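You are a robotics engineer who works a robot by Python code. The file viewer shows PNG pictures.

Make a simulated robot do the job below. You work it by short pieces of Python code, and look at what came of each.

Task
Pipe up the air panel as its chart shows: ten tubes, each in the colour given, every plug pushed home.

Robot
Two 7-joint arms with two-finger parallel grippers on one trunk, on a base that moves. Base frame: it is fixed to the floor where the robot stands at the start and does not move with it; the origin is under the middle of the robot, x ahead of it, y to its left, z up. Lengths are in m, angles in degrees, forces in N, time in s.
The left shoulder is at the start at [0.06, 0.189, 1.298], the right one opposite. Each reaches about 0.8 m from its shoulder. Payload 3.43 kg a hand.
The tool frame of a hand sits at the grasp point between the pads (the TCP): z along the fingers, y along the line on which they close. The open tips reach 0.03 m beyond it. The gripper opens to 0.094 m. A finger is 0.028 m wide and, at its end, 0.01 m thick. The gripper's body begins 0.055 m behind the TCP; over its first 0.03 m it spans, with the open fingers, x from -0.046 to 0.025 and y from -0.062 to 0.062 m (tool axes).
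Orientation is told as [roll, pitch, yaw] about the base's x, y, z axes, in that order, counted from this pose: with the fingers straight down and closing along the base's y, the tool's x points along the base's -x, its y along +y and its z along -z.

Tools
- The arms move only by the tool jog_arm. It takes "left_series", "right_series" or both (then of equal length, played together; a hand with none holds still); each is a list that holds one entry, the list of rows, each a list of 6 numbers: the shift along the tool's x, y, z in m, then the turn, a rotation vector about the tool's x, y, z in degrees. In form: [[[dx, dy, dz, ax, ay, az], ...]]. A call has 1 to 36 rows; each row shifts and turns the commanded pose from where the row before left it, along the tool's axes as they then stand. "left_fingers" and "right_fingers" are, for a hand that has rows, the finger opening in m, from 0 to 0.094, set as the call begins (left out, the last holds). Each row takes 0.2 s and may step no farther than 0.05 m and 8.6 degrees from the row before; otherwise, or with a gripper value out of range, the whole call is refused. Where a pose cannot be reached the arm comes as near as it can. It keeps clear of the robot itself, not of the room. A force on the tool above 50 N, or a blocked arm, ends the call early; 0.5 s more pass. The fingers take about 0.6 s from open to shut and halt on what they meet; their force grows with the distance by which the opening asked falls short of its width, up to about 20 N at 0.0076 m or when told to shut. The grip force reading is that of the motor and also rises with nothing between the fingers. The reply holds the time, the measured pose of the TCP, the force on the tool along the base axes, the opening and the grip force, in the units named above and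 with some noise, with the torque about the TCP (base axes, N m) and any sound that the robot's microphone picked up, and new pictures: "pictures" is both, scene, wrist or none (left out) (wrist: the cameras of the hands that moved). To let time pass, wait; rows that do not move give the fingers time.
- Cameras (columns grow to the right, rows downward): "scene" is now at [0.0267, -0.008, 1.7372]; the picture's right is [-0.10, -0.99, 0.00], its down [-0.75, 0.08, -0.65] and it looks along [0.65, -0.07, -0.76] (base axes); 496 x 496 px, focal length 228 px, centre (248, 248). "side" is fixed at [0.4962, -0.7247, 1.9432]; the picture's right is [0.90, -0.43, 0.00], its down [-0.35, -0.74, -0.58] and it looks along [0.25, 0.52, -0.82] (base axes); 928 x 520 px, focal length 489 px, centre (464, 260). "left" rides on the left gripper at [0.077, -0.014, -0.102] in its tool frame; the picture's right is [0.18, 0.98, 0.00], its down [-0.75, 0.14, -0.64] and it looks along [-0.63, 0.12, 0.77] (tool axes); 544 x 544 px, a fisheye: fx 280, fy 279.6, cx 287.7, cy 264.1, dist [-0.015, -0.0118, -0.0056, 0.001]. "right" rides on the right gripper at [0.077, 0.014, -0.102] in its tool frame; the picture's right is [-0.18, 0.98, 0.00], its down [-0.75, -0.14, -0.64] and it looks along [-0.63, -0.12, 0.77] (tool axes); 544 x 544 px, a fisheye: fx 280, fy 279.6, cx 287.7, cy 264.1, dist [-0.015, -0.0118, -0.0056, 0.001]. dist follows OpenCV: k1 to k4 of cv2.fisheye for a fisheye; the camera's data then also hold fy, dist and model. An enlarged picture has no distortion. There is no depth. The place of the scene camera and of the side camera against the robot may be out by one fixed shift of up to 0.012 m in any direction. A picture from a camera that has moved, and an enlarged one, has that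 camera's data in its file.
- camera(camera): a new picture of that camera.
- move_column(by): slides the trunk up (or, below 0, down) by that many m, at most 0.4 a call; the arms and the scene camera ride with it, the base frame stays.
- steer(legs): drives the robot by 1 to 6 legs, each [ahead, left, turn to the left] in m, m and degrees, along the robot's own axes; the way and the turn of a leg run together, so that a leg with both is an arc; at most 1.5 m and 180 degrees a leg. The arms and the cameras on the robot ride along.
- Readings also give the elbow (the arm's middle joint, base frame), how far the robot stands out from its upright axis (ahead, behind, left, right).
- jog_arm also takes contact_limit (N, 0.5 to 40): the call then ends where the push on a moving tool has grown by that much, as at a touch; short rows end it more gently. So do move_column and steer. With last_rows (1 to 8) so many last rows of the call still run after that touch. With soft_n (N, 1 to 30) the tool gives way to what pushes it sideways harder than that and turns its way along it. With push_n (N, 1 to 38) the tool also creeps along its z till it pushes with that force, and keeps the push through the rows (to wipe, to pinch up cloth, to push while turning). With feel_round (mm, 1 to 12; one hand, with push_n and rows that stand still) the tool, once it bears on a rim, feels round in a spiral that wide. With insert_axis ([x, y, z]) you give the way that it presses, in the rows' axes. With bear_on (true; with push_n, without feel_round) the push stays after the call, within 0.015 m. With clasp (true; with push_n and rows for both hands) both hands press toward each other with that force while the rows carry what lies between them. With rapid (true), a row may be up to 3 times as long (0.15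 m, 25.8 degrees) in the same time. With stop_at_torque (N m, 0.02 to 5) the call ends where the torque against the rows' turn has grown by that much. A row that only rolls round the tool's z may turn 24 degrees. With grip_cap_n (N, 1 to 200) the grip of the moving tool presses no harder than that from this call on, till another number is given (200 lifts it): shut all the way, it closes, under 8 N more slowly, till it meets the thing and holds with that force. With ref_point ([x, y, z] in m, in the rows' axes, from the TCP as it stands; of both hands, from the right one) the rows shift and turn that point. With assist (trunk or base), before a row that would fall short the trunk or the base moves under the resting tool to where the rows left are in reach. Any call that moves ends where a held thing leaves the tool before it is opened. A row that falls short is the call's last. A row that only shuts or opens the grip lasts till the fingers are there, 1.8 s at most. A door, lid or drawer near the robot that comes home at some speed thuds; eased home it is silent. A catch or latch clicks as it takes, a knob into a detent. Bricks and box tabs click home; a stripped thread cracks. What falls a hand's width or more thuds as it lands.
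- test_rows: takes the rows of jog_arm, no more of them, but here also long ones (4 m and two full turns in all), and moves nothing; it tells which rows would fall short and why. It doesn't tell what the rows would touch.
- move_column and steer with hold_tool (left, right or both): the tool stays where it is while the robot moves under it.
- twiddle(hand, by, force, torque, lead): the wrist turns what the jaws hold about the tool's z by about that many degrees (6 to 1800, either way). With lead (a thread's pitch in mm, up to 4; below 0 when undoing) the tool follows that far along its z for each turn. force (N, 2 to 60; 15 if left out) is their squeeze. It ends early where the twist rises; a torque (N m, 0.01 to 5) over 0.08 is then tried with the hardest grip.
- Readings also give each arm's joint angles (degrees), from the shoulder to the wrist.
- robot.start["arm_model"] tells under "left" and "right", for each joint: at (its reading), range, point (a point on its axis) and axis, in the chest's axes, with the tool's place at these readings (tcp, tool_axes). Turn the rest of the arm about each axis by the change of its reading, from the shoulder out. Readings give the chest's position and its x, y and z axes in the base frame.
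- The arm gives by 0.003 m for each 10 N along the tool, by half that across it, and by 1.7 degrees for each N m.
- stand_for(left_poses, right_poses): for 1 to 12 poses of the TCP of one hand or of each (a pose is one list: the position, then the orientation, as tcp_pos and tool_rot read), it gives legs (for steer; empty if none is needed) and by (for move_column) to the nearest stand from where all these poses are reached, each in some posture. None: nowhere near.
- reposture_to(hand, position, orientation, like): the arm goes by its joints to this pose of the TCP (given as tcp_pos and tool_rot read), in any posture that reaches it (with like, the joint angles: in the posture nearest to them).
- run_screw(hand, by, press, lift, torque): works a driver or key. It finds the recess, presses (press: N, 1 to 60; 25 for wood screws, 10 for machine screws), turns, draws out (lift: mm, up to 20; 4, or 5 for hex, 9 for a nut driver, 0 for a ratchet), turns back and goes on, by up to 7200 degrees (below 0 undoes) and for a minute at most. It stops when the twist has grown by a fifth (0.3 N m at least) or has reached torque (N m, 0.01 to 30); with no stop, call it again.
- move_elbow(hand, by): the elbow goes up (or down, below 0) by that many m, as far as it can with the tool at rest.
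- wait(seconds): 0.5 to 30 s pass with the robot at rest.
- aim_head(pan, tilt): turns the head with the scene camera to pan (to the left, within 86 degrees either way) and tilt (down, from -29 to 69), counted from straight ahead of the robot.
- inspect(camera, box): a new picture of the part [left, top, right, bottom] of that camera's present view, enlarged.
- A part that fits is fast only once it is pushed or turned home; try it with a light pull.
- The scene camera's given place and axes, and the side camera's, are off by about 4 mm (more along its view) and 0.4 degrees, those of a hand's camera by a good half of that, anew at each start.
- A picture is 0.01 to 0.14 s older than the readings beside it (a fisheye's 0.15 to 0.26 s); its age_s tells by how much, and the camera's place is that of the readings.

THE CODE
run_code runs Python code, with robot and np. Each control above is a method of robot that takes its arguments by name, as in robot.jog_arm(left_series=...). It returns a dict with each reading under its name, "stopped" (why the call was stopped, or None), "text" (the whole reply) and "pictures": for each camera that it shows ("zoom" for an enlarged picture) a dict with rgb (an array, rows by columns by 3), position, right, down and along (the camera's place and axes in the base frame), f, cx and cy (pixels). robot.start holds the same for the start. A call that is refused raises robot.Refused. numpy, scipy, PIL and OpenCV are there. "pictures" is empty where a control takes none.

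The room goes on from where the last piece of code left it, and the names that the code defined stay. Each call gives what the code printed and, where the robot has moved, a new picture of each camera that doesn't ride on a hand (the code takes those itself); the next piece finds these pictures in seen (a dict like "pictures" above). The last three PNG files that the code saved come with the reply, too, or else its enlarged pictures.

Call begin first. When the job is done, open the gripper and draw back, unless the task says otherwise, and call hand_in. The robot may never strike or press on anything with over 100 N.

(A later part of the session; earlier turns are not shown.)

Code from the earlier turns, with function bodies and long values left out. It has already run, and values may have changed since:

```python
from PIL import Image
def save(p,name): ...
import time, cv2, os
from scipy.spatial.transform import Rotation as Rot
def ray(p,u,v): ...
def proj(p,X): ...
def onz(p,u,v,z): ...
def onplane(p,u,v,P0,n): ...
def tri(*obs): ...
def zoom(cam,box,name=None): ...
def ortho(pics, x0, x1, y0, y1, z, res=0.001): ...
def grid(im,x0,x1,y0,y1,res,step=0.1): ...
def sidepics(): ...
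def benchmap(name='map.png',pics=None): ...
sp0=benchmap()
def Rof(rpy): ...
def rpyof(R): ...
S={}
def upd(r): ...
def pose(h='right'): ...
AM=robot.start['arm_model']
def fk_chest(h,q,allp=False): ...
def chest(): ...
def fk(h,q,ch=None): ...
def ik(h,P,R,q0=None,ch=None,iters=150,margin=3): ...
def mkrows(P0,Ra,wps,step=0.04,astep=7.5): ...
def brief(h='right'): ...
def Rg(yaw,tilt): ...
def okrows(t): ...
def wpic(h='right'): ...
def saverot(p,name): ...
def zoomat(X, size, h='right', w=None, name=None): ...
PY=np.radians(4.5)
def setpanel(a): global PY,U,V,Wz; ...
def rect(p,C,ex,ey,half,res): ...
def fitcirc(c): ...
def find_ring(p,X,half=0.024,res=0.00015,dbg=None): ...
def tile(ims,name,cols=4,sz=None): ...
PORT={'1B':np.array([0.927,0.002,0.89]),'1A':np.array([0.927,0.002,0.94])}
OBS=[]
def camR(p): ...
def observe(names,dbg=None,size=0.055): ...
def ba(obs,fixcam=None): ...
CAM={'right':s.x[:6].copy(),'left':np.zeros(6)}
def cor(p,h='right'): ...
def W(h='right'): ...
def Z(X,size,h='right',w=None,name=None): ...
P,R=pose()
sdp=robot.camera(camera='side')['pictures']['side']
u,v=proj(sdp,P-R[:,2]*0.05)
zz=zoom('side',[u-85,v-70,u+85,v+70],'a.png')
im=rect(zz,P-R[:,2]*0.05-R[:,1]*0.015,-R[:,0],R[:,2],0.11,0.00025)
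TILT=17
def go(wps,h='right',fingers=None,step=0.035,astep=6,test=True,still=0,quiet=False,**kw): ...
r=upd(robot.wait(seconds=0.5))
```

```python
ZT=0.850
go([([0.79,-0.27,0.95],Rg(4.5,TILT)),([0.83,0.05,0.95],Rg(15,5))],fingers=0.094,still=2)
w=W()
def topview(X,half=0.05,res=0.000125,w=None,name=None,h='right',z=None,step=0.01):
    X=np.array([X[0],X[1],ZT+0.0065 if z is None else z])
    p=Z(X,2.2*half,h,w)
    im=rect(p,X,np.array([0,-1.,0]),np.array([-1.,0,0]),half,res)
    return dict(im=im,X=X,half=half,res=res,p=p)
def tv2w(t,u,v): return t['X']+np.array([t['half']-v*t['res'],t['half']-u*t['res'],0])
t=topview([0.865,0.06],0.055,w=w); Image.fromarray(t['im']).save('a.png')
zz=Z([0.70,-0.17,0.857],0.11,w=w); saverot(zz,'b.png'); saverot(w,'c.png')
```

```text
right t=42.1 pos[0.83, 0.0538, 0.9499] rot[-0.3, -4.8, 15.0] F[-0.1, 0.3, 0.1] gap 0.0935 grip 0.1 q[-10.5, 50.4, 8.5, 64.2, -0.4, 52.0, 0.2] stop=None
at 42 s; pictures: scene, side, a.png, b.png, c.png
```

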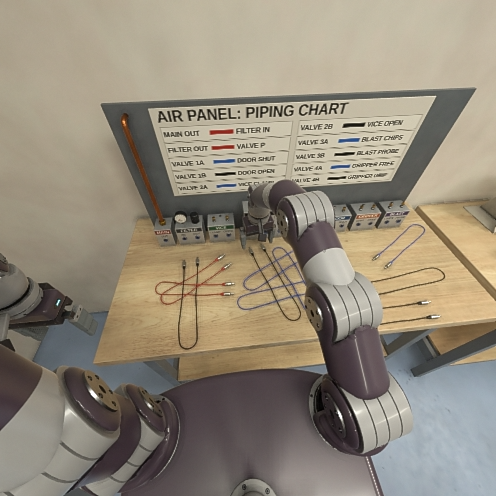

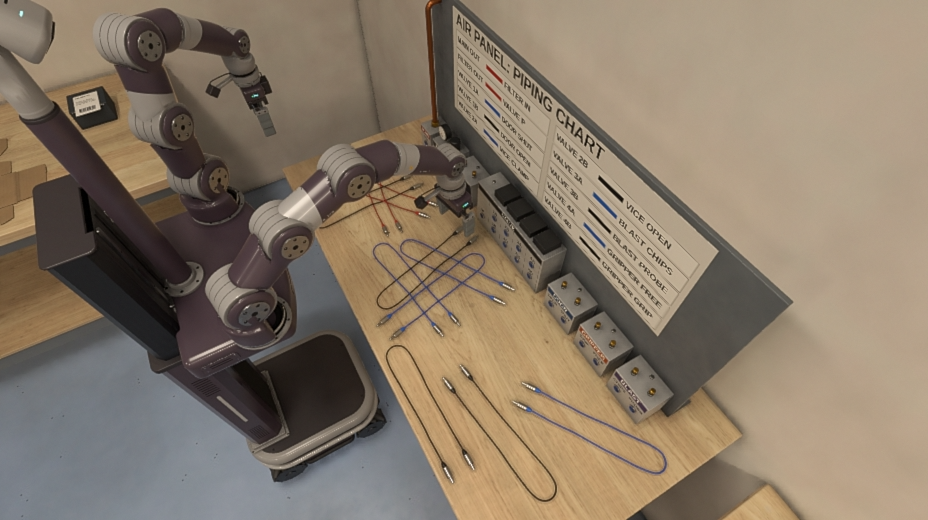

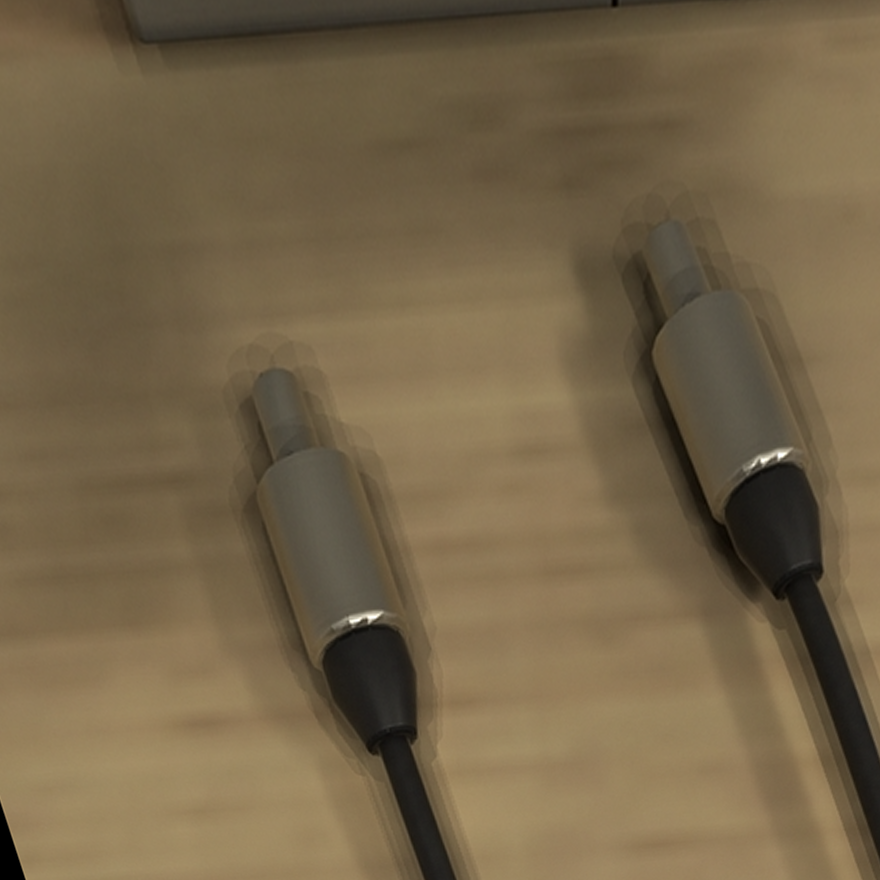

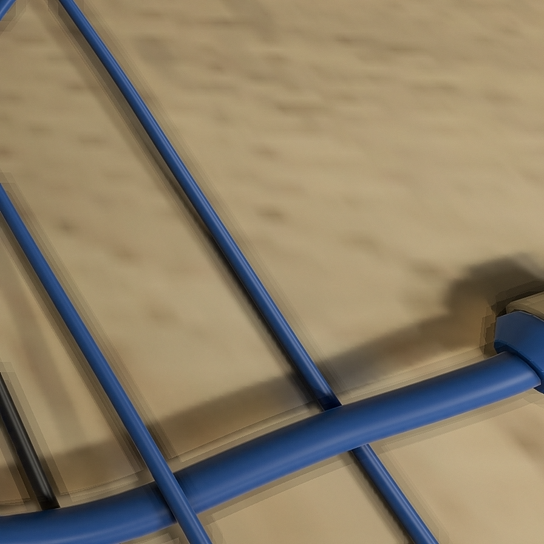

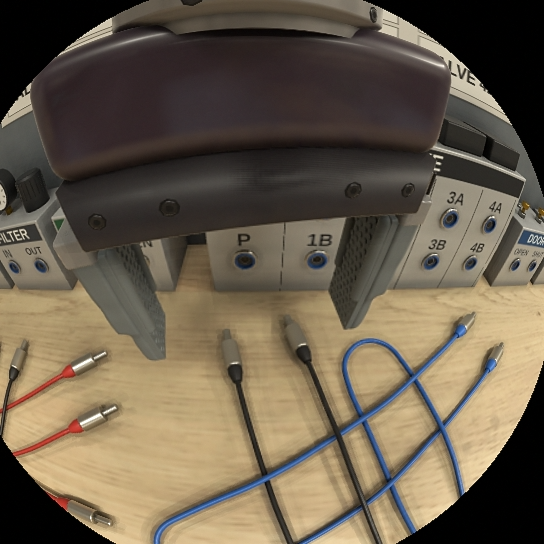

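```python
from scipy.ndimage import map_coordinates, gaussian_filter
from scipy.optimize import minimize
RB=0.006; LB=0.022; LS=0.0125; RS=0.0027; LBOOT=0.012
def dirv(yaw,pitch=0): 
    y,p=np.radians([yaw,pitch]); return np.array([np.cos(y)*np.cos(p),np.sin(y)*np.cos(p),np.sin(p)])
def plug_edges(C,a,cam):
    # C: centre of the barrel's front shoulder, a: axis toward the tip. returns points, offset points (normal dir), weights
    v=cam-C; v=v-(v@a)*a; d=np.linalg.norm(v); v/=d; s=np.cross(a,v); P=[];N=[];Wt=[]
    def side(s0,s1,r0,r1,n,wt):
        for sg in(1,-1):
            for t in np.linspace(0,1,n):
                r=r0+(r1-r0)*t; P.append(C+a*(s0+(s1-s0)*t)+s*sg*r+v*r*r/d); N.append(s*sg); Wt.append(wt)
    def arc(s0,r,n,wt,amp=70):
        for th in np.radians(np.linspace(-amp,amp,n)):
            P.append(C+a*s0+r*(v*np.cos(th)+s*np.sin(th))); N.append(a); Wt.append(wt)
    side(-0.0012,-LB+0.001,RB,RB,14,1); side(0.005,LS-0.001,RS,RS,6,1); side(-LB-0.003,-LB-LBOOT+0.001,0.0054,0.0033,7,0.6)
    arc(-LB,0.0055,11,0.8,60); 
    if (cam-C)@a<0: arc(-0.0005,RB,11,1); arc(LS-0.0005,RS-0.0003,5,1,50)
    else: arc(0,RB-0.0003,11,1); arc(LS,RS-0.0003,5,1,50)
    return np.array(P),np.array(N),np.array(Wt)
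def edge_score(p,ims,C,a,e,mask=None):
    P,N,Wt=plug_edges(C,a,np.array(p['position']))
    u1=proj(p,P+N*e)-.5;u2=proj(p,P-N*e)-.5
    d=np.stack([map_coordinates(c,u1.T[::-1],order=1,mode='nearest')-map_coordinates(c,u2.T[::-1],order=1,mode='nearest') for c in ims],1)
    g=np.tanh(np.linalg.norm(d*[1,3,3],axis=1)/0.35)
    return float((g*Wt).sum()/Wt.sum())
def prep(p,X,sig):
    f=np.log(p['rgb'].astype(np.float32)+12); s=sig*p['f']/max(0.03,(np.array(X)-p['position'])@p['along'])
    L=f.mean(2); return [gaussian_filter(c,s) for c in (L,f[...,0]-f[...,2],f[...,0]-f[...,1])]
def fit_table_plug(p,C,yaw,rng=0.004,yr=10,z=None):
    z=ZT+RB if z is None else z
    ims=prep(p,C,0.0004); a=dirv(yaw); l=np.array([-a[1],a[0],0]); C=np.array([C[0],C[1],z])
    c=[(edge_score(p,ims,C+a*da+l*dl,dirv(yaw+dy),0.0007),da,dl,dy) for da in np.arange(-rng,rng+1e-9,0.001) for dl in np.arange(-rng,rng+1e-9,0.001) for dy in np.arange(-yr,yr+.1,3.33)]
    c.sort(reverse=True); ims=prep(p,C,0.00018); best=None
    for _,da,dl,dy in c[:4]:
        x0=np.array([da*1e3,dl*1e3,dy/3])
        r=minimize(lambda x:-edge_score(p,ims,C+a*x[0]*1e-3+l*x[1]*1e-3,dirv(yaw+3*x[2]),0.00035),x0,method='Nelder-Mead',options=dict(initial_simplex=np.vstack([x0,x0+0.5*np.eye(3)]),xatol=0.03,fatol=1e-4))
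        if best is None or r.fun<best.fun: best=r
    x=best.x; return C+a*x[0]*1e-3+l*x[1]*1e-3,yaw+3*x[2],-best.fun
def draw_plug(p,C,a,im=None,col=(0,255,0)):
    im=p['rgb'].copy() if im is None else im
    P,_,_=plug_edges(C,a,np.array(p['position']))
    for u,v in proj(p,P): cv2.circle(im,(int(u),int(v)),1,col,-1)
    return im
ims=[]
for uv in((305,474),(702,322)):
    C0=tv2w(t,*uv); p=Z(C0-dirv(18)*0.01,0.065,w=w); t0=time.time()
    C,yw,sc=fit_table_plug(p,C0,18); print(C0,C,yw,sc,time.time()-t0); ims.append(draw_plug(p,C,dirv(yw))[::-1,::-1])
tile(ims,'a.png')
```

```text
[0.8608 0.0769 0.8565] [0.8605 0.0774 0.856 ] 17.914040208340744 0.6714488216532221 2.556919574737549
[0.8798 0.0272 0.8565] [0.8793 0.028  0.856 ] 21.620990226337447 0.7906707181860484 2.4504878520965576
at 42 s; pictures: a.png
```

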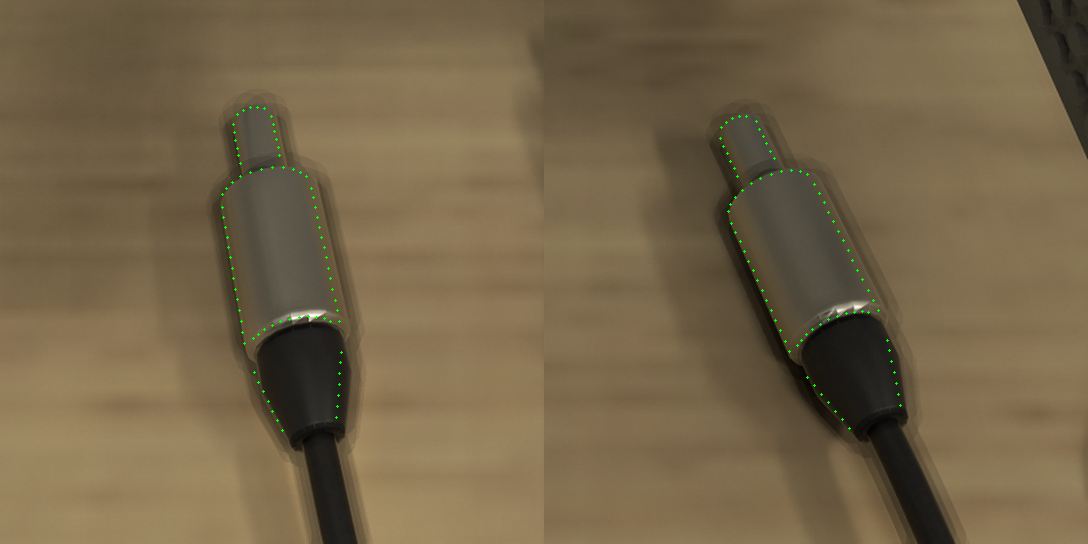

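```python
K2L=(np.array([0.8605,0.0774,0.856]),17.9); K2R=(np.array([0.8793,0.028,0.856]),21.6)
def pp(v,z=0.893): return np.array([*(PORT['1B']+V*v)[:2],z])
def vof(X): return (np.array(X)-PORT['1B'])@V
def uof(X): return (np.array(X)-PORT['1B'])@U
def faceview(pics,v0,v1,z0=0.84,z1=1.05,res=0.0005,du=0.003):
    vs=np.arange(v1,v0,-res); zs=np.arange(z1,z0,-res); A,B=np.meshgrid(vs,zs)
    P=pp(0,0)+U*du+A.reshape(-1,1)*V+B.reshape(-1,1)*Wz; out=np.zeros(A.shape+(3,),np.uint8)
    for p in pics:
        uv=proj(p,P).reshape(*A.shape,2).astype(np.float32)-.5; h,w=p['rgb'].shape[:2]
        m=(uv[...,0]>=0)&(uv[...,0]<w-1)&(uv[...,1]>=0)&(uv[...,1]<h-1)
        out[m]=cv2.remap(p['rgb'],uv[...,0],uv[...,1],cv2.INTER_LINEAR)[m]
    for v in np.arange(np.ceil(v0/.05)*.05,v1,.05): 
        u=int((v1-v)/res); cv2.line(out,(u,0),(u,8),(0,255,0)); cv2.putText(out,'%.2f'%v,(u-16,20),0,0.4,(0,255,0))
    for z in np.arange(0.86,z1,.02):
        u=int((z1-z)/res); cv2.line(out,(0,u),(8,u),(0,255,0)); cv2.putText(out,'%.2f'%z,(10,u+4),0,0.4,(0,255,0))
    return out
go(([0.68,0.16,1.0],Rg(20,40)),still=2); w=W()
fa=faceview([w]+[Z(pp(v,0.93),0.2,w=w) for v in (0.37,0.2)],0.02,0.48); Image.fromarray(fa).save('a.png')
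go([([0.70,-0.1,1.0],Rg(4,30)),([0.74,-0.33,1.0],Rg(-5,40))],still=2); w=W()
fa=faceview([w]+[Z(pp(v,0.93),0.2,w=w) for v in (-0.56,-0.42,-0.26)],-0.66,-0.12); Image.fromarray(fa).save('b.png')
```

```text
right t=44.1 pos[0.6812, 0.1577, 1.0022] rot[0.4, -40.1, 19.9] F[0.2, 0.4, -1.2] gap 0.0935 grip 0.1 q[-33.9, -16.7, 73.0, 80.2, -67.5, 12.3, 81.4] stop=None
right t=47.7 pos[0.7379, -0.331, 0.9988] rot[-0.2, -39.8, -4.7] F[0.9, -0.6, 0.7] gap 0.0935 grip 0.0 q[42.7, 22.3, 20.7, 101.5, -91.5, -20.7, 64.6] stop=None
at 48 s; pictures: scene, side, a.png, b.png
```

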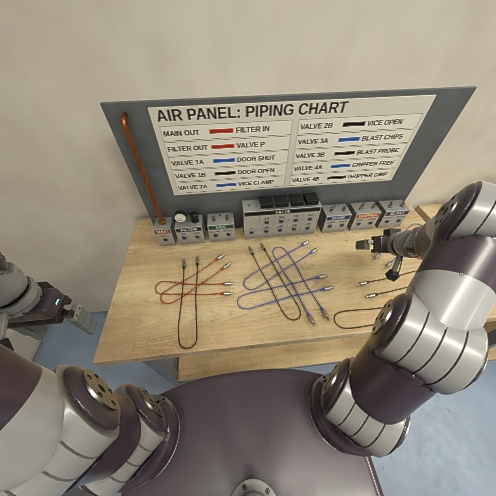

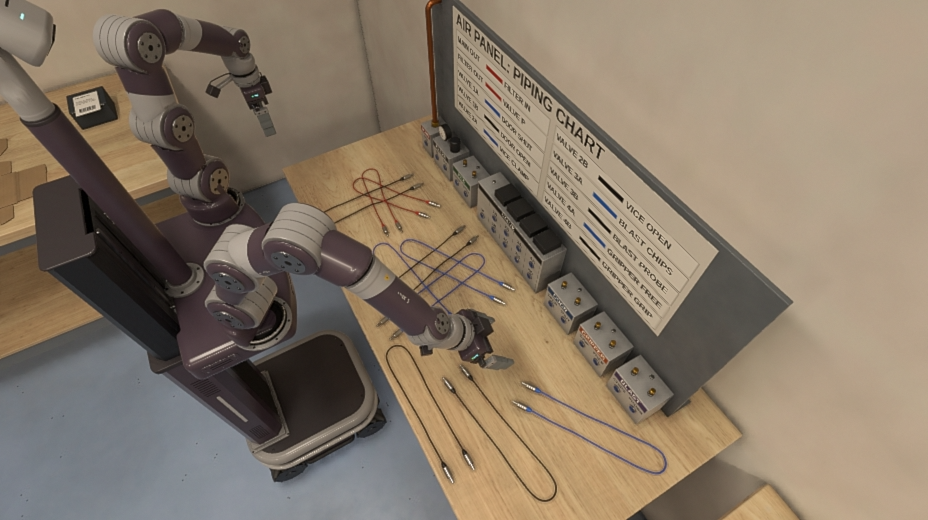

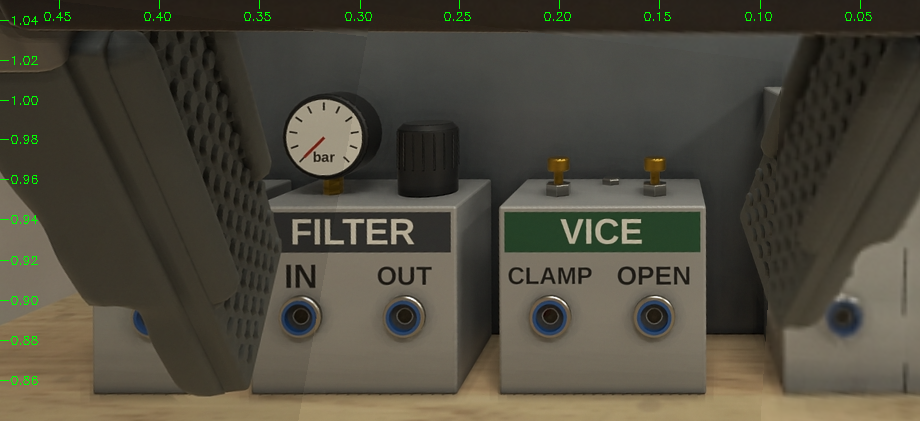

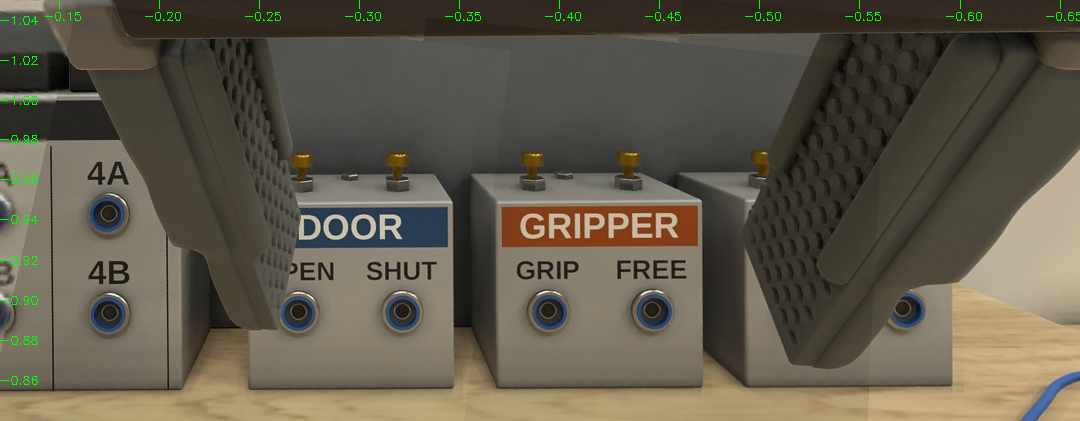

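```python
for k,v in dict(MAIN=0.403,FIN=0.330,FOUT=0.278,CLAMP=0.205,VOPEN=0.153,DOPEN=-0.269,SHUT=-0.321,GRIP=-0.394,FREE=-0.446,CHIPS=-0.521,PROBE=-0.573).items(): PORT[k]=pp(v)
PORT['4B']=pp(-0.1725); PORT['4A']=pp(-0.1725,0.9425)
def settle(P,R,h='right',tol=0.0006,n=3,**kw):
    for i in range(n):
        p,r=pose(h)
        if np.linalg.norm(p-P)<tol and np.degrees(np.linalg.norm(Rot.from_matrix(r.T@R).as_rotvec()))<0.4: break
        go((P,R),h,test=False,quiet=True,still=1,**kw)
    return (pose(h)[0]-P)*1000
def grasp_pose(C,yaw,tilt,back=0.003,clear=0.0006):
    t=np.radians(tilt); fw=0.014*np.cos(t)+0.03*np.sin(t); dn=0.03*np.cos(t)+0.014*abs(np.sin(t))
    P=np.array(C)-dirv(yaw)*(fw+back); P[2]=ZT+dn+clear
    return P,Rg(yaw,tilt)
def look_plug(C,yaw,name='a.png',rng=0.004,yr=10,z=None):
    w=W(); p=Z(np.array(C)-dirv(yaw)*0.01,0.075,w=w)
    C2,yw,sc=fit_table_plug(p,C,yaw,rng,yr,z); print('plug',C2,round(yw,1),'score %.2f'%sc,'moved',np.round((C2-C)*1000,1))
    im=draw_plug(p,C2,dirv(yw))[::-1,::-1]
    if name: tile([im,w['rgb'][::-1,::-1]],name)
    return C2,yw
C,yaw=K2R; tilt=13
P,R=grasp_pose(C,yaw,tilt)
go([([0.74,-0.2,0.99],Rg(0,15)),(P+[-0.02,0,0.06],R),(P+[0,0,0.03],R)],fingers=0.05,still=2)
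C,yaw=look_plug(C,yaw)
```

```text
TEST: right hand would fall short: row 12, 13, 16, 18, 20, 22, 24, 26, 28, 30, 32 (row 12: joint 5 at its end (1 is at the shoulder); short by 0.005 m and 1.0 degrees; another posture of the arm reaches the last pose; with assist the robot looks for a place from which the rows are in reach)
Traceback (most recent call last):
  File "code24", line 22, in <module>
    go([([0.74,-0.2,0.99],Rg(0,15)),(P+[-0.02,0,0.06],R),(P+[0,0,0.03],R)],fingers=0.05,still=2)
    ~~^^^^^^^^^^^^^^^^^^^^^^^^^^^^^^^^^^^^^^^^^^^^^^^^^^^^^^^^^^^^^^^^^^^^^^^^^^^^^^^^^^^^^^^^^^
  File "code20", line 11, in go
    print('TEST:',t['text'][:500]); raise RuntimeError('unreachable')
                                    ^^^^^^^^^^^^^^^^^^^^^^^^^^^^^^^^^
RuntimeError: unreachable
at 48 s; pictures: scene, side
```

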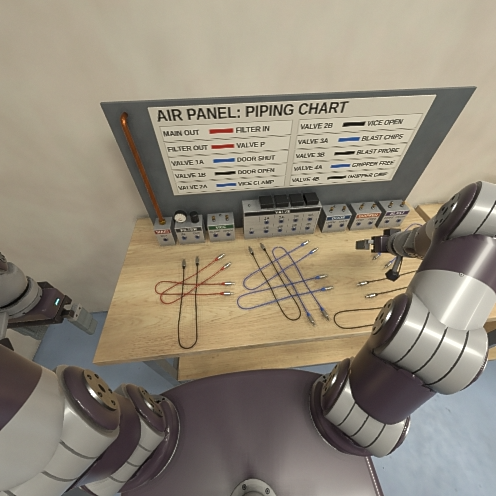

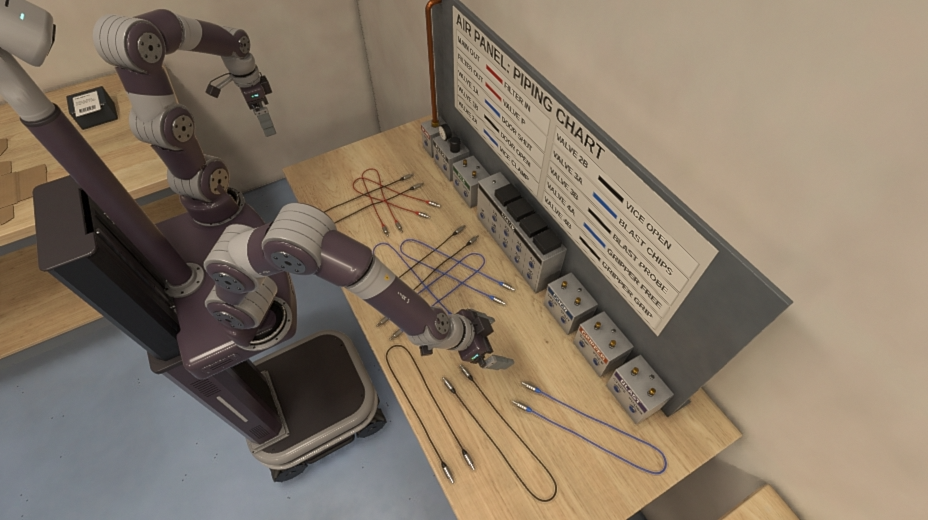

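```python
def goodq(P,R,h='right',ch=None,j7=None,want6=33):
    best=None; rg=np.array(AM[h]['range'])
    c,C=ch or chest(); Pc=C.T@(np.array(P)-c); sh=np.array(AM[h]['point'][1])
    az=np.degrees(np.arctan2(Pc[1]-sh[1],Pc[0]-sh[0])); j1=-az if h=='right' else az
    yaw=np.degrees(np.arctan2(-(C.T@R)[1,0],-(C.T@R)[0,0])); j7g=(az-yaw) if j7 is None else j7
    j7g=(j7g+180)%360-180 if j7 is None else j7
    for q0 in ([j1,45,10,80,0,35,j7g],[j1,25,35,75,0,35,j7g],[j1,5,60,75,0,35,j7g],[j1,-10,60,100,0,35,j7g],[j1,55,-10,100,0,35,j7g],[j1,20,10,115,0,35,j7g]):
        q0=np.clip(q0,rg[:,0]+4,rg[:,1]-4); q,e=ik(h,P,R,q0,ch,iters=80)
        if e>1e-3: continue
        mg=np.minimum(q-rg[:,0],rg[:,1]-q)
        cost=((q[5]-want6)/12)**2+(q[4]/70)**2+np.sum(np.maximum(0,15-mg)**2)/60
        if best is None or cost<best[0]: best=(cost,q)
    return None if best is None else best[1]
HANDPTS=np.array([[x,y,z] for x in(-.014,.014) for y in(-.057,.057) for z in(.03,)]+[[-.046,y,-.06] for y in(-.03,.03)]+[[x,y,-.055] for x in(-.025,.025) for y in(-.062,.062)]+[[.08,.014,-.09],[.097,.014,-.11]])
def pathcheck(q1,h='right'):
    q0=np.array(S[h+'_joint angles']); lo=9;fw=-9
    for t in np.linspace(0,1,25):
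        P,R=fk(h,q0+(q1-q0)*t); X=P+HANDPTS@R.T; lo=min(lo,X[:,2].min()); fw=max(fw,((X-PORT['1B'])@U).max())
    return lo,fw
def rep(P,R,h='right',q=None,zmin=0.915,umax=-0.05):
    q=goodq(P,R,h) if q is None else q; lo,fw=pathcheck(q,h); print('to q',np.round(q),'lowest %.3f, u max %.3f'%(lo,fw))
    if lo<zmin or fw>umax: raise RuntimeError('path too near')
    r=upd(robot.reposture_to(hand=h,position=[float(x) for x in P],orientation=[float(x) for x in rpyof(R)],like=[float(x) for x in q])); print(brief(h)); return r
rep([0.75,-0.25,1.01],Rg(0,12))
go([(P+[-0.02,0,0.08],R),(P+[0,0,0.03],R)],fingers=0.05,still=2)
C,yaw=look_plug(C,yaw)
```

```text
to q [ 27.  32.   4.  95.   7.  38. -27.] lowest 0.964, u max -0.149
right t=49.9 pos[0.7499, -0.25, 1.01] rot[-0.2, -12.0, -0.2] F[-0.1, 0.2, 0.0] gap 0.0935 grip 0.0 q[26.9, 30.7, 6.4, 94.1, 7.2, 37.8, -27.6] stop=None
right t=52.7 pos[0.8563, 0.0217, 0.9136] rot[0.4, -13.0, 21.7] F[-0.7, 0.0, 0.2] gap 0.0505 grip 0.2 q[-5.4, 54.1, 5.8, 70.7, 5.0, 36.7, -15.6] stop=None
plug [0.8799 0.0298 0.856 ] 20.3 score 0.70 moved [0.6 1.8 0. ]
at 53 s; pictures: scene, side, a.png
```

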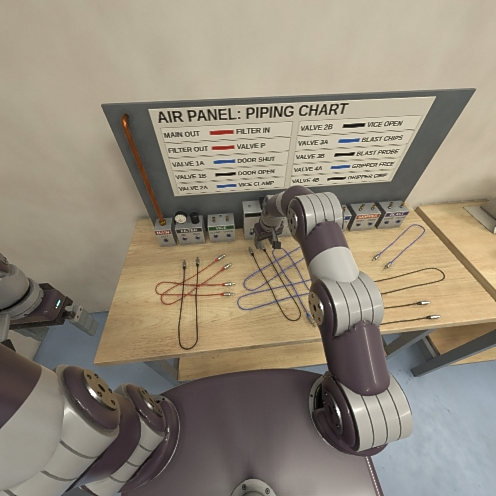

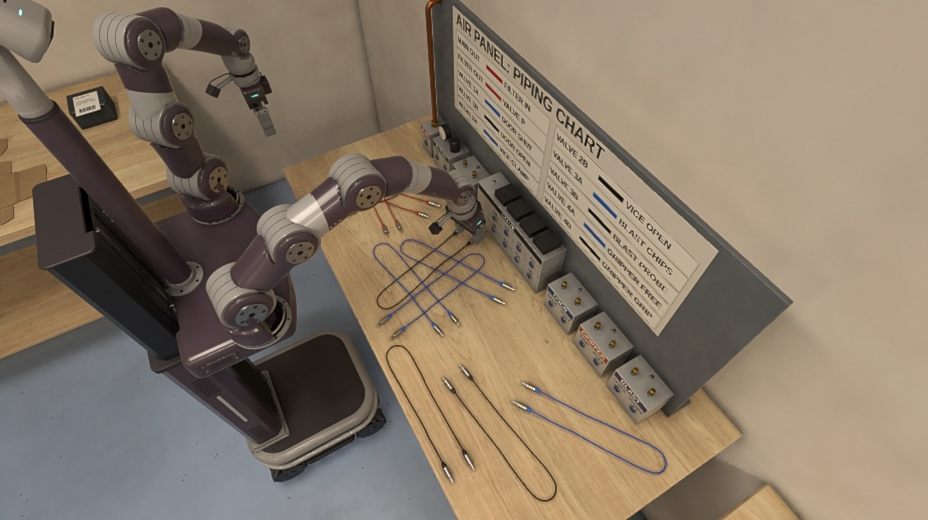

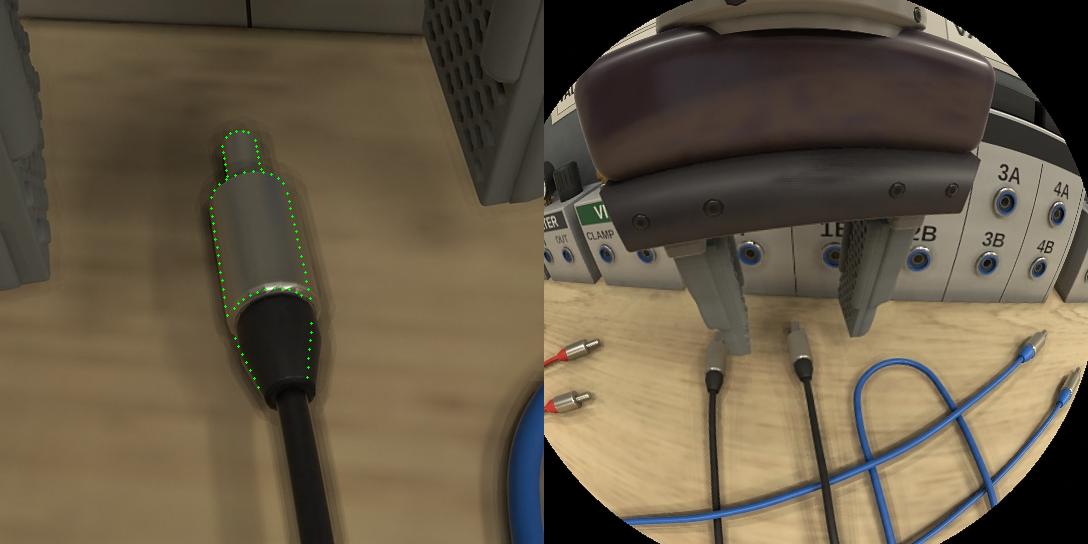

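```python
def dmove(d,h='right',step=0.002,still=0,**kw):
    # relative shift in base axes, from the commanded pose
    P,R=pose(h); d=np.array(d,float); n=int(max(1,np.ceil(np.linalg.norm(d)/step-1e-9)))
    rows=[[float(x) for x in np.r_[R.T@d/n,0,0,0]]]*n+[[0.]*6]*still
    if 'fingers' in kw: kw[h+'_fingers']=kw.pop('fingers')
    return upd(robot.jog_arm(**{h+'_series':[rows]},**kw))
def grip(g,h='right',n=5,**kw):
    return upd(robot.jog_arm(**{h+'_series':[[[0.]*6]*n],h+'_fingers':g},**kw))
def sidezoom(X,half=0.06,name=None):
    sdp=sp0[0]; u,v=proj(sdp,X); hh=max(half/np.linalg.norm(np.array(X)-sdp['position'])*sdp['f'],44)
    p=zoom('side',[max(0,u-hh*1.78),max(0,v-hh),min(928,u+hh*1.78),min(520,v+hh)],name); return p
HELD={}
def pick(C,yaw,tilt,gap=0.026,back=0.003,h='right'):
    P,R=grasp_pose(C,yaw,tilt,back)
    go((P+[0,0,0.012],R),h,fingers=gap,still=3,quiet=True); print('pre err',settle(P+[0,0,0.012],R,h))
    go((P+[0,0,0.003],R),h,step=0.003,quiet=True,contact_limit=3)
    if S['stopped']: print('EARLY TOUCH',brief(h)); return False
    r=dmove([0,0,-0.007],h,step=0.0007,contact_limit=2.0); print('touch',brief(h)[:130],bool(S['stopped']), 'dz vs plan %.1f'%((pose(h)[0][2]-P[2])*1000))
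    dmove([0,0,0.0005],h,still=1)
    Pg,Rg_=pose(h); grip(0.0,h); print('grip',brief(h))
    Cl=Rg_.T@(np.array([C[0],C[1],ZT+RB])-Pg); print('plug in tool',Cl*1000); Cl[1]=0
    al=Rg_.T@dirv(yaw); al[1]=0; al/=np.linalg.norm(al)
    HELD.update(C=Cl,a=al,tilt=tilt); return True
def held(h='right'):
    P,R=pose(h); return P+R@HELD['C'],R@HELD['a']
def look_held(name='a.png',h='right',side=True):
    C,a=held(h); w=W(h); p=Z(C-a*0.008,0.06,h,w); im=draw_plug(p,C,a)[::-1,::-1]
    ims=[im]
    if side:
        ps=sidezoom(C); ims.append(ps['rgb'][:,204:724])
    tile(ims,name); return p
pick(C,yaw,tilt)
p0=look_held('a.png')
dmove([-0.02,0,0.04],step=0.01,still=2); print(brief())
p1=look_held('b.png')
```

```text
pre err [0.1268 0.8009 0.7196]
touch right t=58.9 pos[0.8578, 0.0211, 0.8832] rot[-0.1, -12.8, 20.0] F[0.2, -0.8, 0.4] gap 0.0264 grip 0.1 q[-5.6, 57.8, 6.7, 68.6, 3.9 True dz vs plan 0.2
grip right t=60.7 pos[0.8582, 0.021, 0.8832] rot[0.5, -12.9, 20.1] F[-0.1, 0.1, 0.3] gap 0.0116 grip 20.5 q[-5.4, 57.8, 6.7, 68.6, 4.7, 34.2, -13.8] stop=None
plug in tool [-17.1072   0.5843  31.7789]
right t=62.2 pos[0.8377, 0.0201, 0.9214] rot[0.5, -12.9, 20.1] F[0.2, 0.0, -0.8] gap 0.0116 grip 19.3 q[-5.7, 49.1, 8.0, 76.1, 4.6, 34.1, -13.4] stop=None
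at 62 s; pictures: scene, side, a.png, b.png
```

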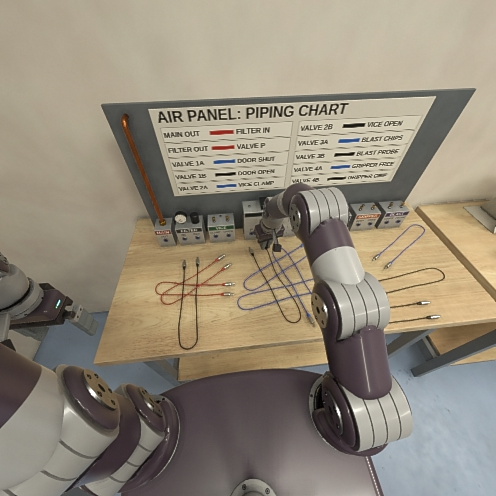

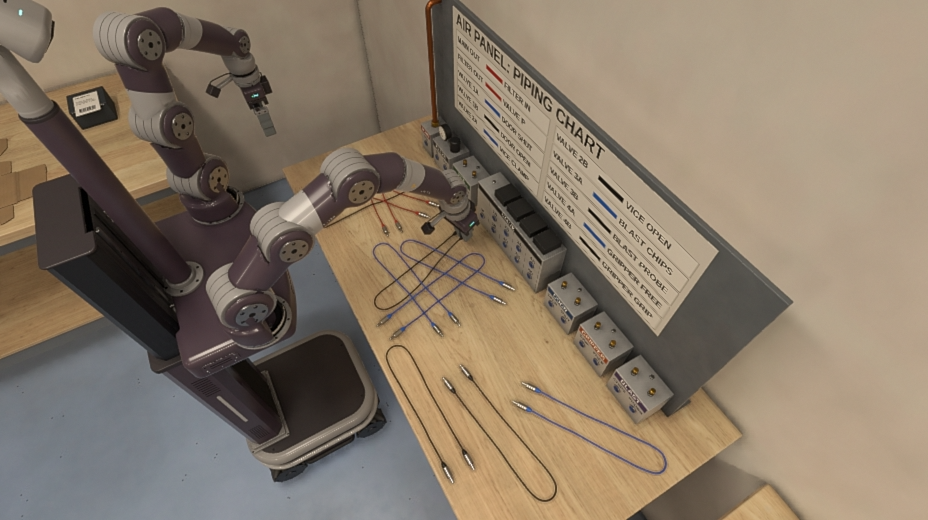

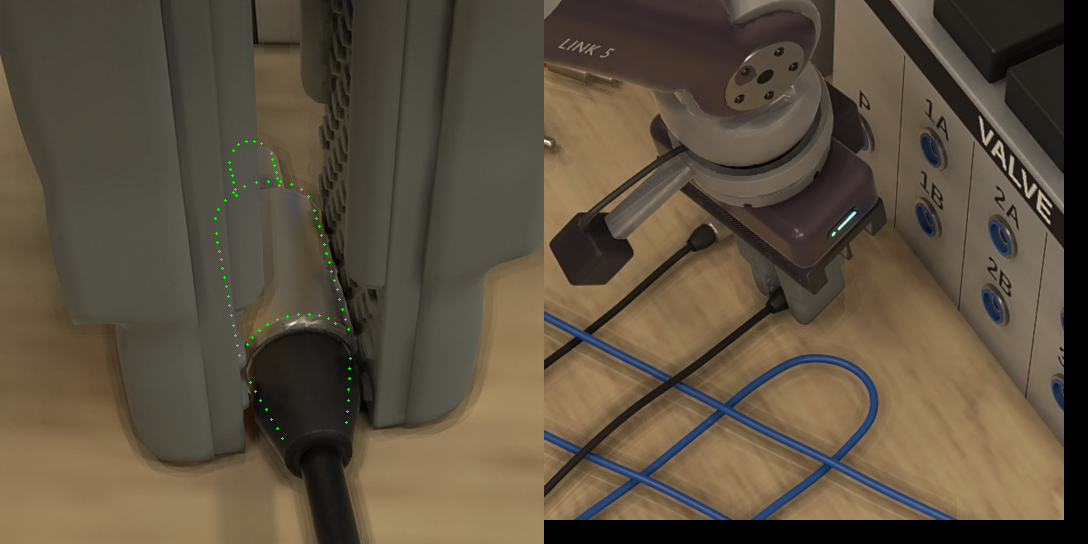

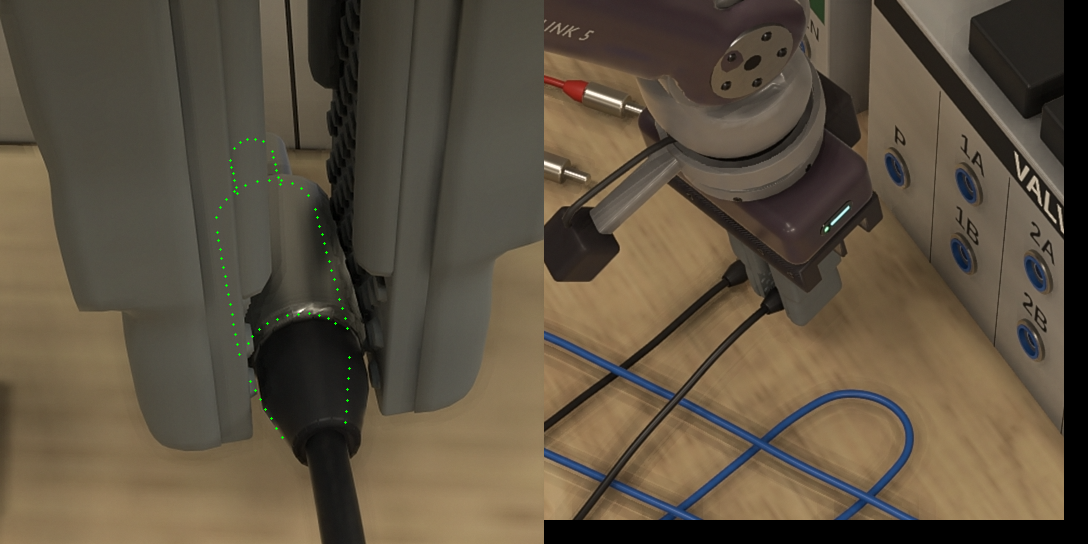

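```python
seen_t=set(); A=[]
for o in OBS:
    if o['t'] in seen_t: continue
    seen_t.add(o['t']); P,R=o['tcp']; A.append((R.T@(o['pos']-P),R.T@o['R']))
Rm=Rot.from_matrix([a[1] for a in A]).mean().as_matrix()
for a in A: print(a[0]*1000,np.degrees(Rot.from_matrix(Rm.T@a[1]).as_rotvec()))
print('now')
for i in range(4):
    r=upd(robot.wait(seconds=0.5)); w=wpic(); P,R=pose(); print(P,rpyof(R),R.T@(w['position']-P)*1000,np.degrees(Rot.from_matrix(Rm.T@R.T@camR(w)).as_rotvec()))
for i in range(4):
    r=dmove([0,0,0.0005*(-1)**i],still=2,pictures='wrist'); w=r['pictures']['right']; P,R=pose(); w2=wpic(); print(P,rpyof(R),R.T@(w['position']-P)*1000,np.degrees(Rot.from_matrix(Rm.T@R.T@camR(w)).as_rotvec()),w2['position']-w['position'])
```

```text
[  76.159    14.7791 -102.8089] [-0.0392  0.0304  0.1188]
[  76.5106   15.5408 -101.4549] [-0.0252  0.0885 -0.0395]
[  77.0433   15.2345 -102.4187] [ 0.0953 -0.0186  0.0716]
[  76.5574   13.9216 -102.1242] [ 0.0714  0.0103 -0.0149]
[  75.9838   14.8985 -102.8016] [-0.0001 -0.1513 -0.0074]
[  77.1508   14.365  -103.3904] [ 0.0373 -0.1322  0.0092]
[  77.5737   15.2358 -102.9771] [ 0.0039 -0.009  -0.0402]
[  77.799    14.9151 -101.5795] [-0.1149  0.0723 -0.019 ]
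[  75.8909   14.2664 -101.1682] [-0.0947  0.0457 -0.0064]
[  77.293    15.7879 -103.1231] [ 0.0663  0.0639 -0.0723]
now
[0.8378 0.02   0.9214] [  0.5 -12.9  20.1] [  77.2579   14.4035 -104.0554] [-0.0248 -0.1185 -0.022 ]
[0.8378 0.02   0.9214] [  0.5 -12.9  20.1] [  77.2467   14.4965 -103.9494] [-0.0248 -0.1185 -0.022 ]
[0.8378 0.02   0.9214] [  0.5 -12.9  20.1] [  77.2467   14.4965 -103.9494] [-0.0248 -0.1185 -0.022 ]
[0.8378 0.02   0.9214] [  0.5 -12.9  20.1] [  77.2802   14.4027 -103.9579] [-0.0203 -0.1204 -0.0238]
[0.838  0.0209 0.9234] [  0.5 -12.9  20.1] [  76.2643   13.8708 -102.0884] [-0.1142 -0.1335 -0.0217] [0. 0. 0.]
[0.838  0.0209 0.9234] [  0.5 -12.9  20.1] [  76.2866   13.87   -101.9909] [-0.1248 -0.137  -0.0155] [0. 0. 0.]
[0.838  0.0209 0.9234] [  0.5 -12.9  20.1] [  76.2866   13.87   -101.9909] [-0.1248 -0.137  -0.0155] [0. 0. 0.]
[0.838  0.0209 0.9234] [  0.5 -12.9  20.1] [  76.2866   13.87   -101.9909] [-0.1248 -0.141  -0.0161] [0. 0. 0.]
at 67 s; pictures: scene, side
```

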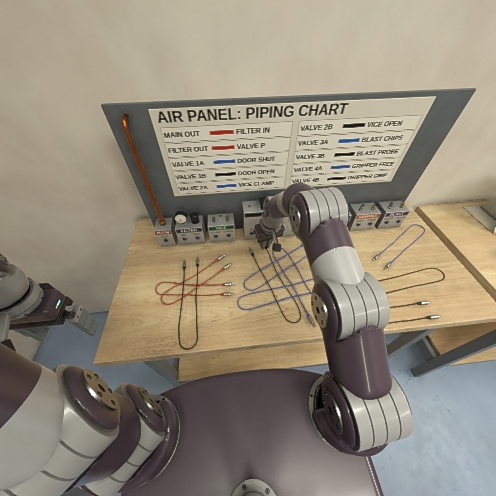

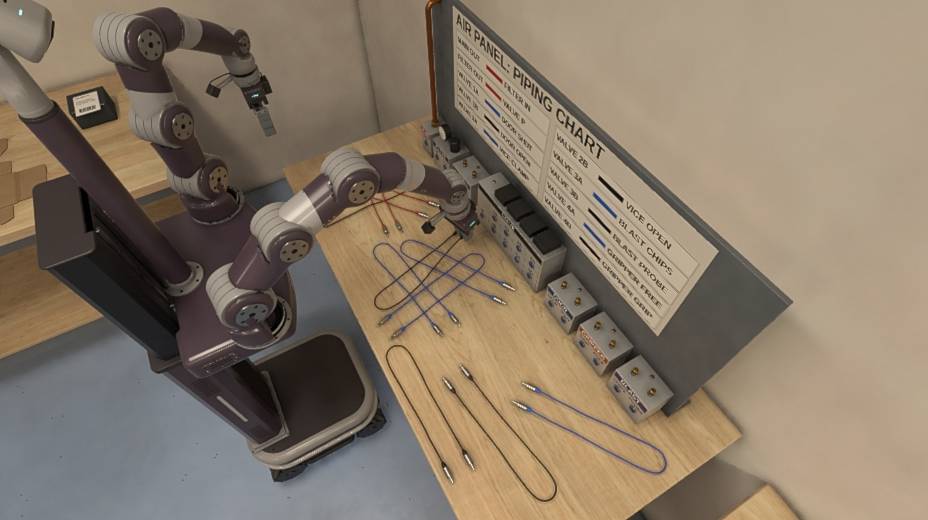

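```python
TCn=np.array([0.0769,0.0144,-0.1022]); 
rt=np.array([-0.1839,0.9829,0]); dn=np.array([-0.7538,-0.1406,-0.6418]); RCn=Rm.copy(); print(RCn.T)
def avgobs(o):
    P,R=o['tcp']; p2=P+R@TCn; R2=R@RCn
    q=dict(o); q['pos']=(o['pos']+p2)/2; q['R']=Rot.from_matrix([o['R'],R2]).mean().as_matrix(); return q
s,ks,ts,sd=ba([avgobs(o) for o in OBS])
print('cam dt mm',s.x[:3]*1000,'+-',sd[:3]*1000,'rot deg',np.degrees(s.x[3:6]),'+-',np.degrees(sd[3:6]))
X=s.x[6:6+3*len(ks)].reshape(-1,3)
for k,x in zip(ks,X): print(k,x)
N=s.x[6+3*len(ks):].reshape(-1,6); print(np.c_[N[:,:3]*1000,np.degrees(N[:,3:])].std(0))
CAM['right']=s.x[:6].copy()
def mount(): 
    d=CAM['right']; return TCn+RCn@d[:3],RCn@Rot.from_rotvec(d[3:]).as_matrix()
print(mount())
def cor(p,h='right'):
    if p.get('cor') or h!='right': return p
    t,Rc=mount(); P,R=pose(h); R2=R@Rc
    q=dict(p); q.update(position=P+R@t,right=R2[:,0],down=R2[:,1],along=R2[:,2],cor=True,tcp=(P,R),raw=(np.array(p['position']),camR(p))); return q
rr=[]
for o in OBS: 
    o2=avgobs(o); d=np.linalg.norm(X[ks.index(o['k'])]-(o2['pos']+o2['R']@s.x[:3])); rr.append(o['r']*d)
print('ring radius',np.mean(rr),np.std(rr))
p1=look_held('b.png',side=False)
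```

```text
[[-0.1849  0.9828  0.    ]
 [-0.7537 -0.1418 -0.6417]
 [-0.6306 -0.1186  0.767 ]]
cam dt mm [-0.9118 -0.8476  2.0953] +- [0.6951 0.7152 0.6911] rot deg [-0.4582 -0.0791 -0.2754] +- [0.1038 0.1399 0.1512]
1A [0.9188 0.0092 0.9427]
1B [0.9189 0.009  0.8931]
2A [ 0.9236 -0.0481  0.9428]
2B [ 0.9235 -0.0484  0.8933]
3A [ 0.9281 -0.1056  0.9431]
3B [ 0.928  -0.1058  0.8935]
4A [ 0.9336 -0.1644  0.9432]
4B [ 0.9318 -0.1632  0.894 ]
P [0.9138 0.0682 0.8932]
[0.3806 0.4659 0.34   0.0933 0.0403 0.1135]
(array([ 0.0764,  0.0134, -0.1   ]), array([[-0.1821, -0.7496, -0.6364],
       [ 0.9833, -0.1361, -0.1211],
       [ 0.0042, -0.6478,  0.7618]]))
ring radius 0.00854825784818236 5.149563741024127e-05
at 67 s; pictures: b.png
```

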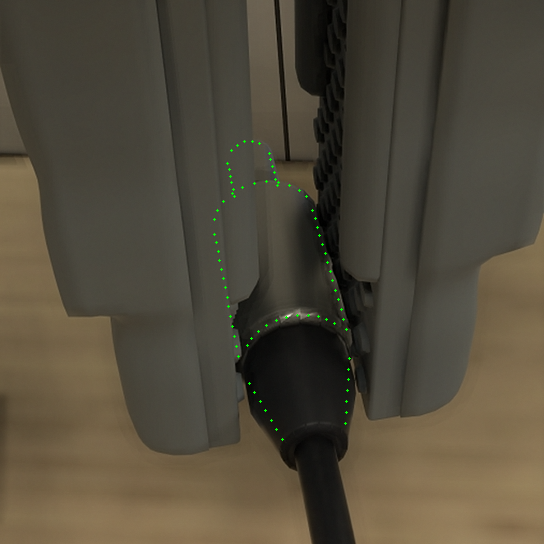

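```python
for k,x in zip(ks,X):
    if k[0]!='4': PORT[k]=x.copy()
YP=np.degrees(PY)
def plugpose(Cw,yaw=None,pitch=0):
    # tool pose that puts the held plug's shoulder at Cw with its axis along (yaw,pitch)
    yaw=YP if yaw is None else yaw
    a=dirv(yaw,pitch); y=np.array([-np.sin(np.radians(yaw)),np.cos(np.radians(yaw)),0]); Bw=np.array([a,y,np.cross(a,y)]).T
    al=HELD['a']; yl=np.array([0,1.,0]); yl=yl-al*(yl@al); yl/=np.linalg.norm(yl); Bl=np.array([al,yl,np.cross(al,yl)]).T
    R=Bw@Bl.T; return np.array(Cw)-R@HELD['C'],R
def locate(k,dbg=None,w=None):
    w=w or W(); p=Z(PORT[k],0.05,w=w); f=find_ring(p,PORT[k],half=0.018,dbg=dbg)
    if f is None: print(k,'ring not found'); return None
    X,r,e=f; c=p['position']; Xr=c+(X-c)*0.00855/r
    print(k,'offset v,z mm %.1f %.1f'%((X-PORT[k])@V*1e3,(X-PORT[k])[2]*1e3),' depth by size u mm %.1f'%((Xr-X)@U*1e3),'fit %.2f'%(e*1e3))
    return X
tgt='DOPEN'
go([plugpose([0.85,-0.08,0.92],5),plugpose([0.87,-0.18,0.91],0),plugpose(PORT[tgt]-U*0.035+V*0.035)],still=3,step=0.025)
dbg=[]; w=W(); Xp=locate(tgt,dbg,w); locate('SHUT',dbg,w); locate('4B',dbg,w); tile(dbg,'a.png'); saverot(w,'b.png')
```

```text
right t=70.3 pos[0.878, -0.2297, 0.9199] rot[-0.5, -13.1, 4.8] F[-0.7, -0.6, -0.1] gap 0.0116 grip 20.0 q[20.1, 60.6, 3.1, 59.1, 6.0, 44.7, -24.2] stop=None
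DOPEN ring not found
SHUT offset v,z mm 2.2 1.0  depth by size u mm 0.1 fit 0.08
4B offset v,z mm -0.5 0.1  depth by size u mm 1.2 fit 0.06
at 70 s; pictures: scene, side, a.png, b.png
```

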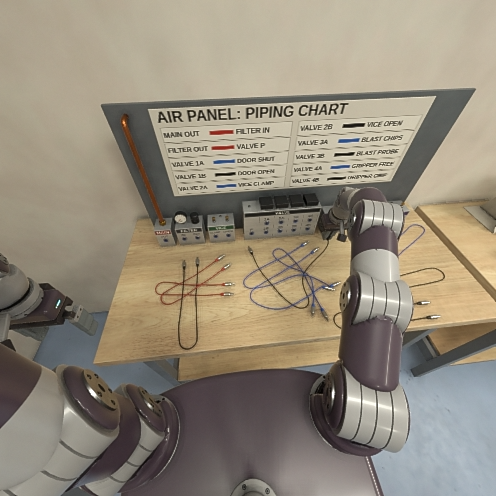

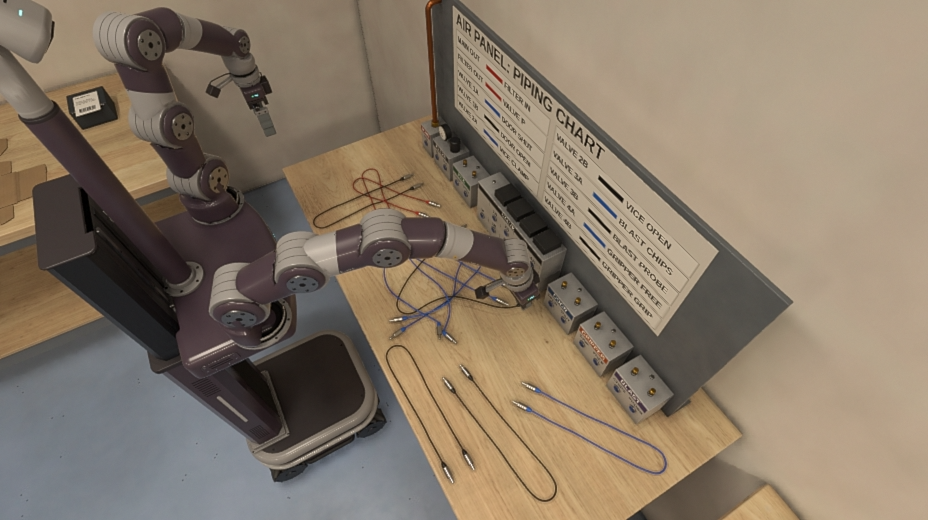

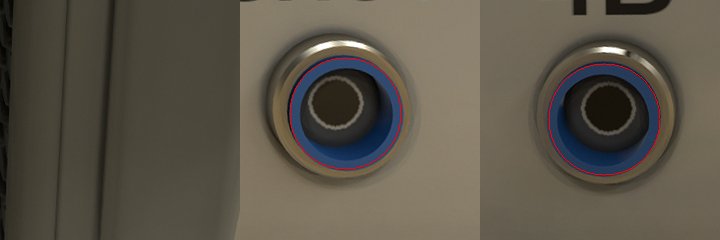

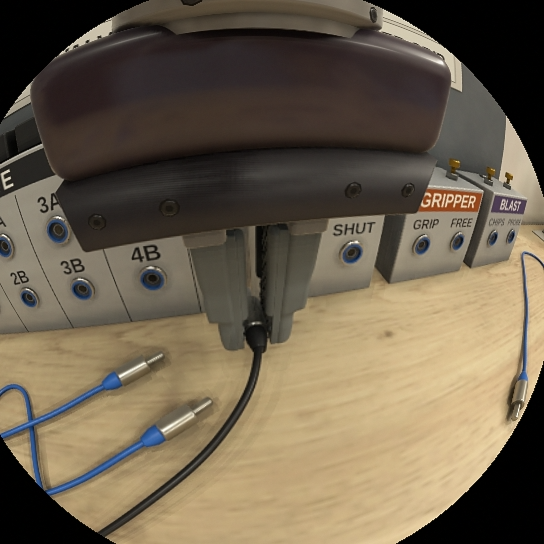

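```python
PORT['SHUT']=PORT['SHUT']+V*0.0022+Wz*0.0007; PORT['DOPEN']=PORT['SHUT']+V*0.052
go(plugpose(PORT[tgt]-U*0.022),still=3,step=0.015)
def draw_ring(p,X,im):
    th=np.linspace(0,2*np.pi,48)
    for u,v in proj(p,X+0.00855*(np.cos(th)[:,None]*V+np.sin(th)[:,None]*Wz)): cv2.circle(im,(int(u),int(v)),1,(255,0,0),-1)
    u,v=proj(p,X); cv2.drawMarker(im,(int(u),int(v)),(255,0,0),cv2.MARKER_CROSS,7,1)
def look_ins(k,name='a.png',side=True):
    C,a=held(); w=W(); p=Z(C+a*0.0,0.075,w=w); im=draw_plug(p,C,a); draw_ring(p,PORT[k],im); ims=[im[::-1,::-1]]
    if side: ims.append(sidezoom(PORT[k])['rgb'][:,204:724])
    tile(ims,name); d=C-PORT[k]; print('shoulder u,v,z mm',np.round([d@U*1e3,d@V*1e3,d[2]*1e3],1)); return w
w=look_ins(tgt); locate('SHUT',w=w); locate('4B',w=w)
```

```text
right t=72.3 pos[0.896, -0.2616, 0.9207] rot[0.3, -12.9, 4.5] F[-0.6, 0.5, -0.2] gap 0.0116 grip 19.6 q[22.9, 70.3, -2.0, 46.1, 6.5, 54.0, -26.4] stop=None
shoulder u,v,z mm [-20.9  -0.6  -0.2]
SHUT ring not found
4B offset v,z mm -1.3 1.4  depth by size u mm 1.5 fit 0.07
at 72 s; pictures: scene, side, a.png
```

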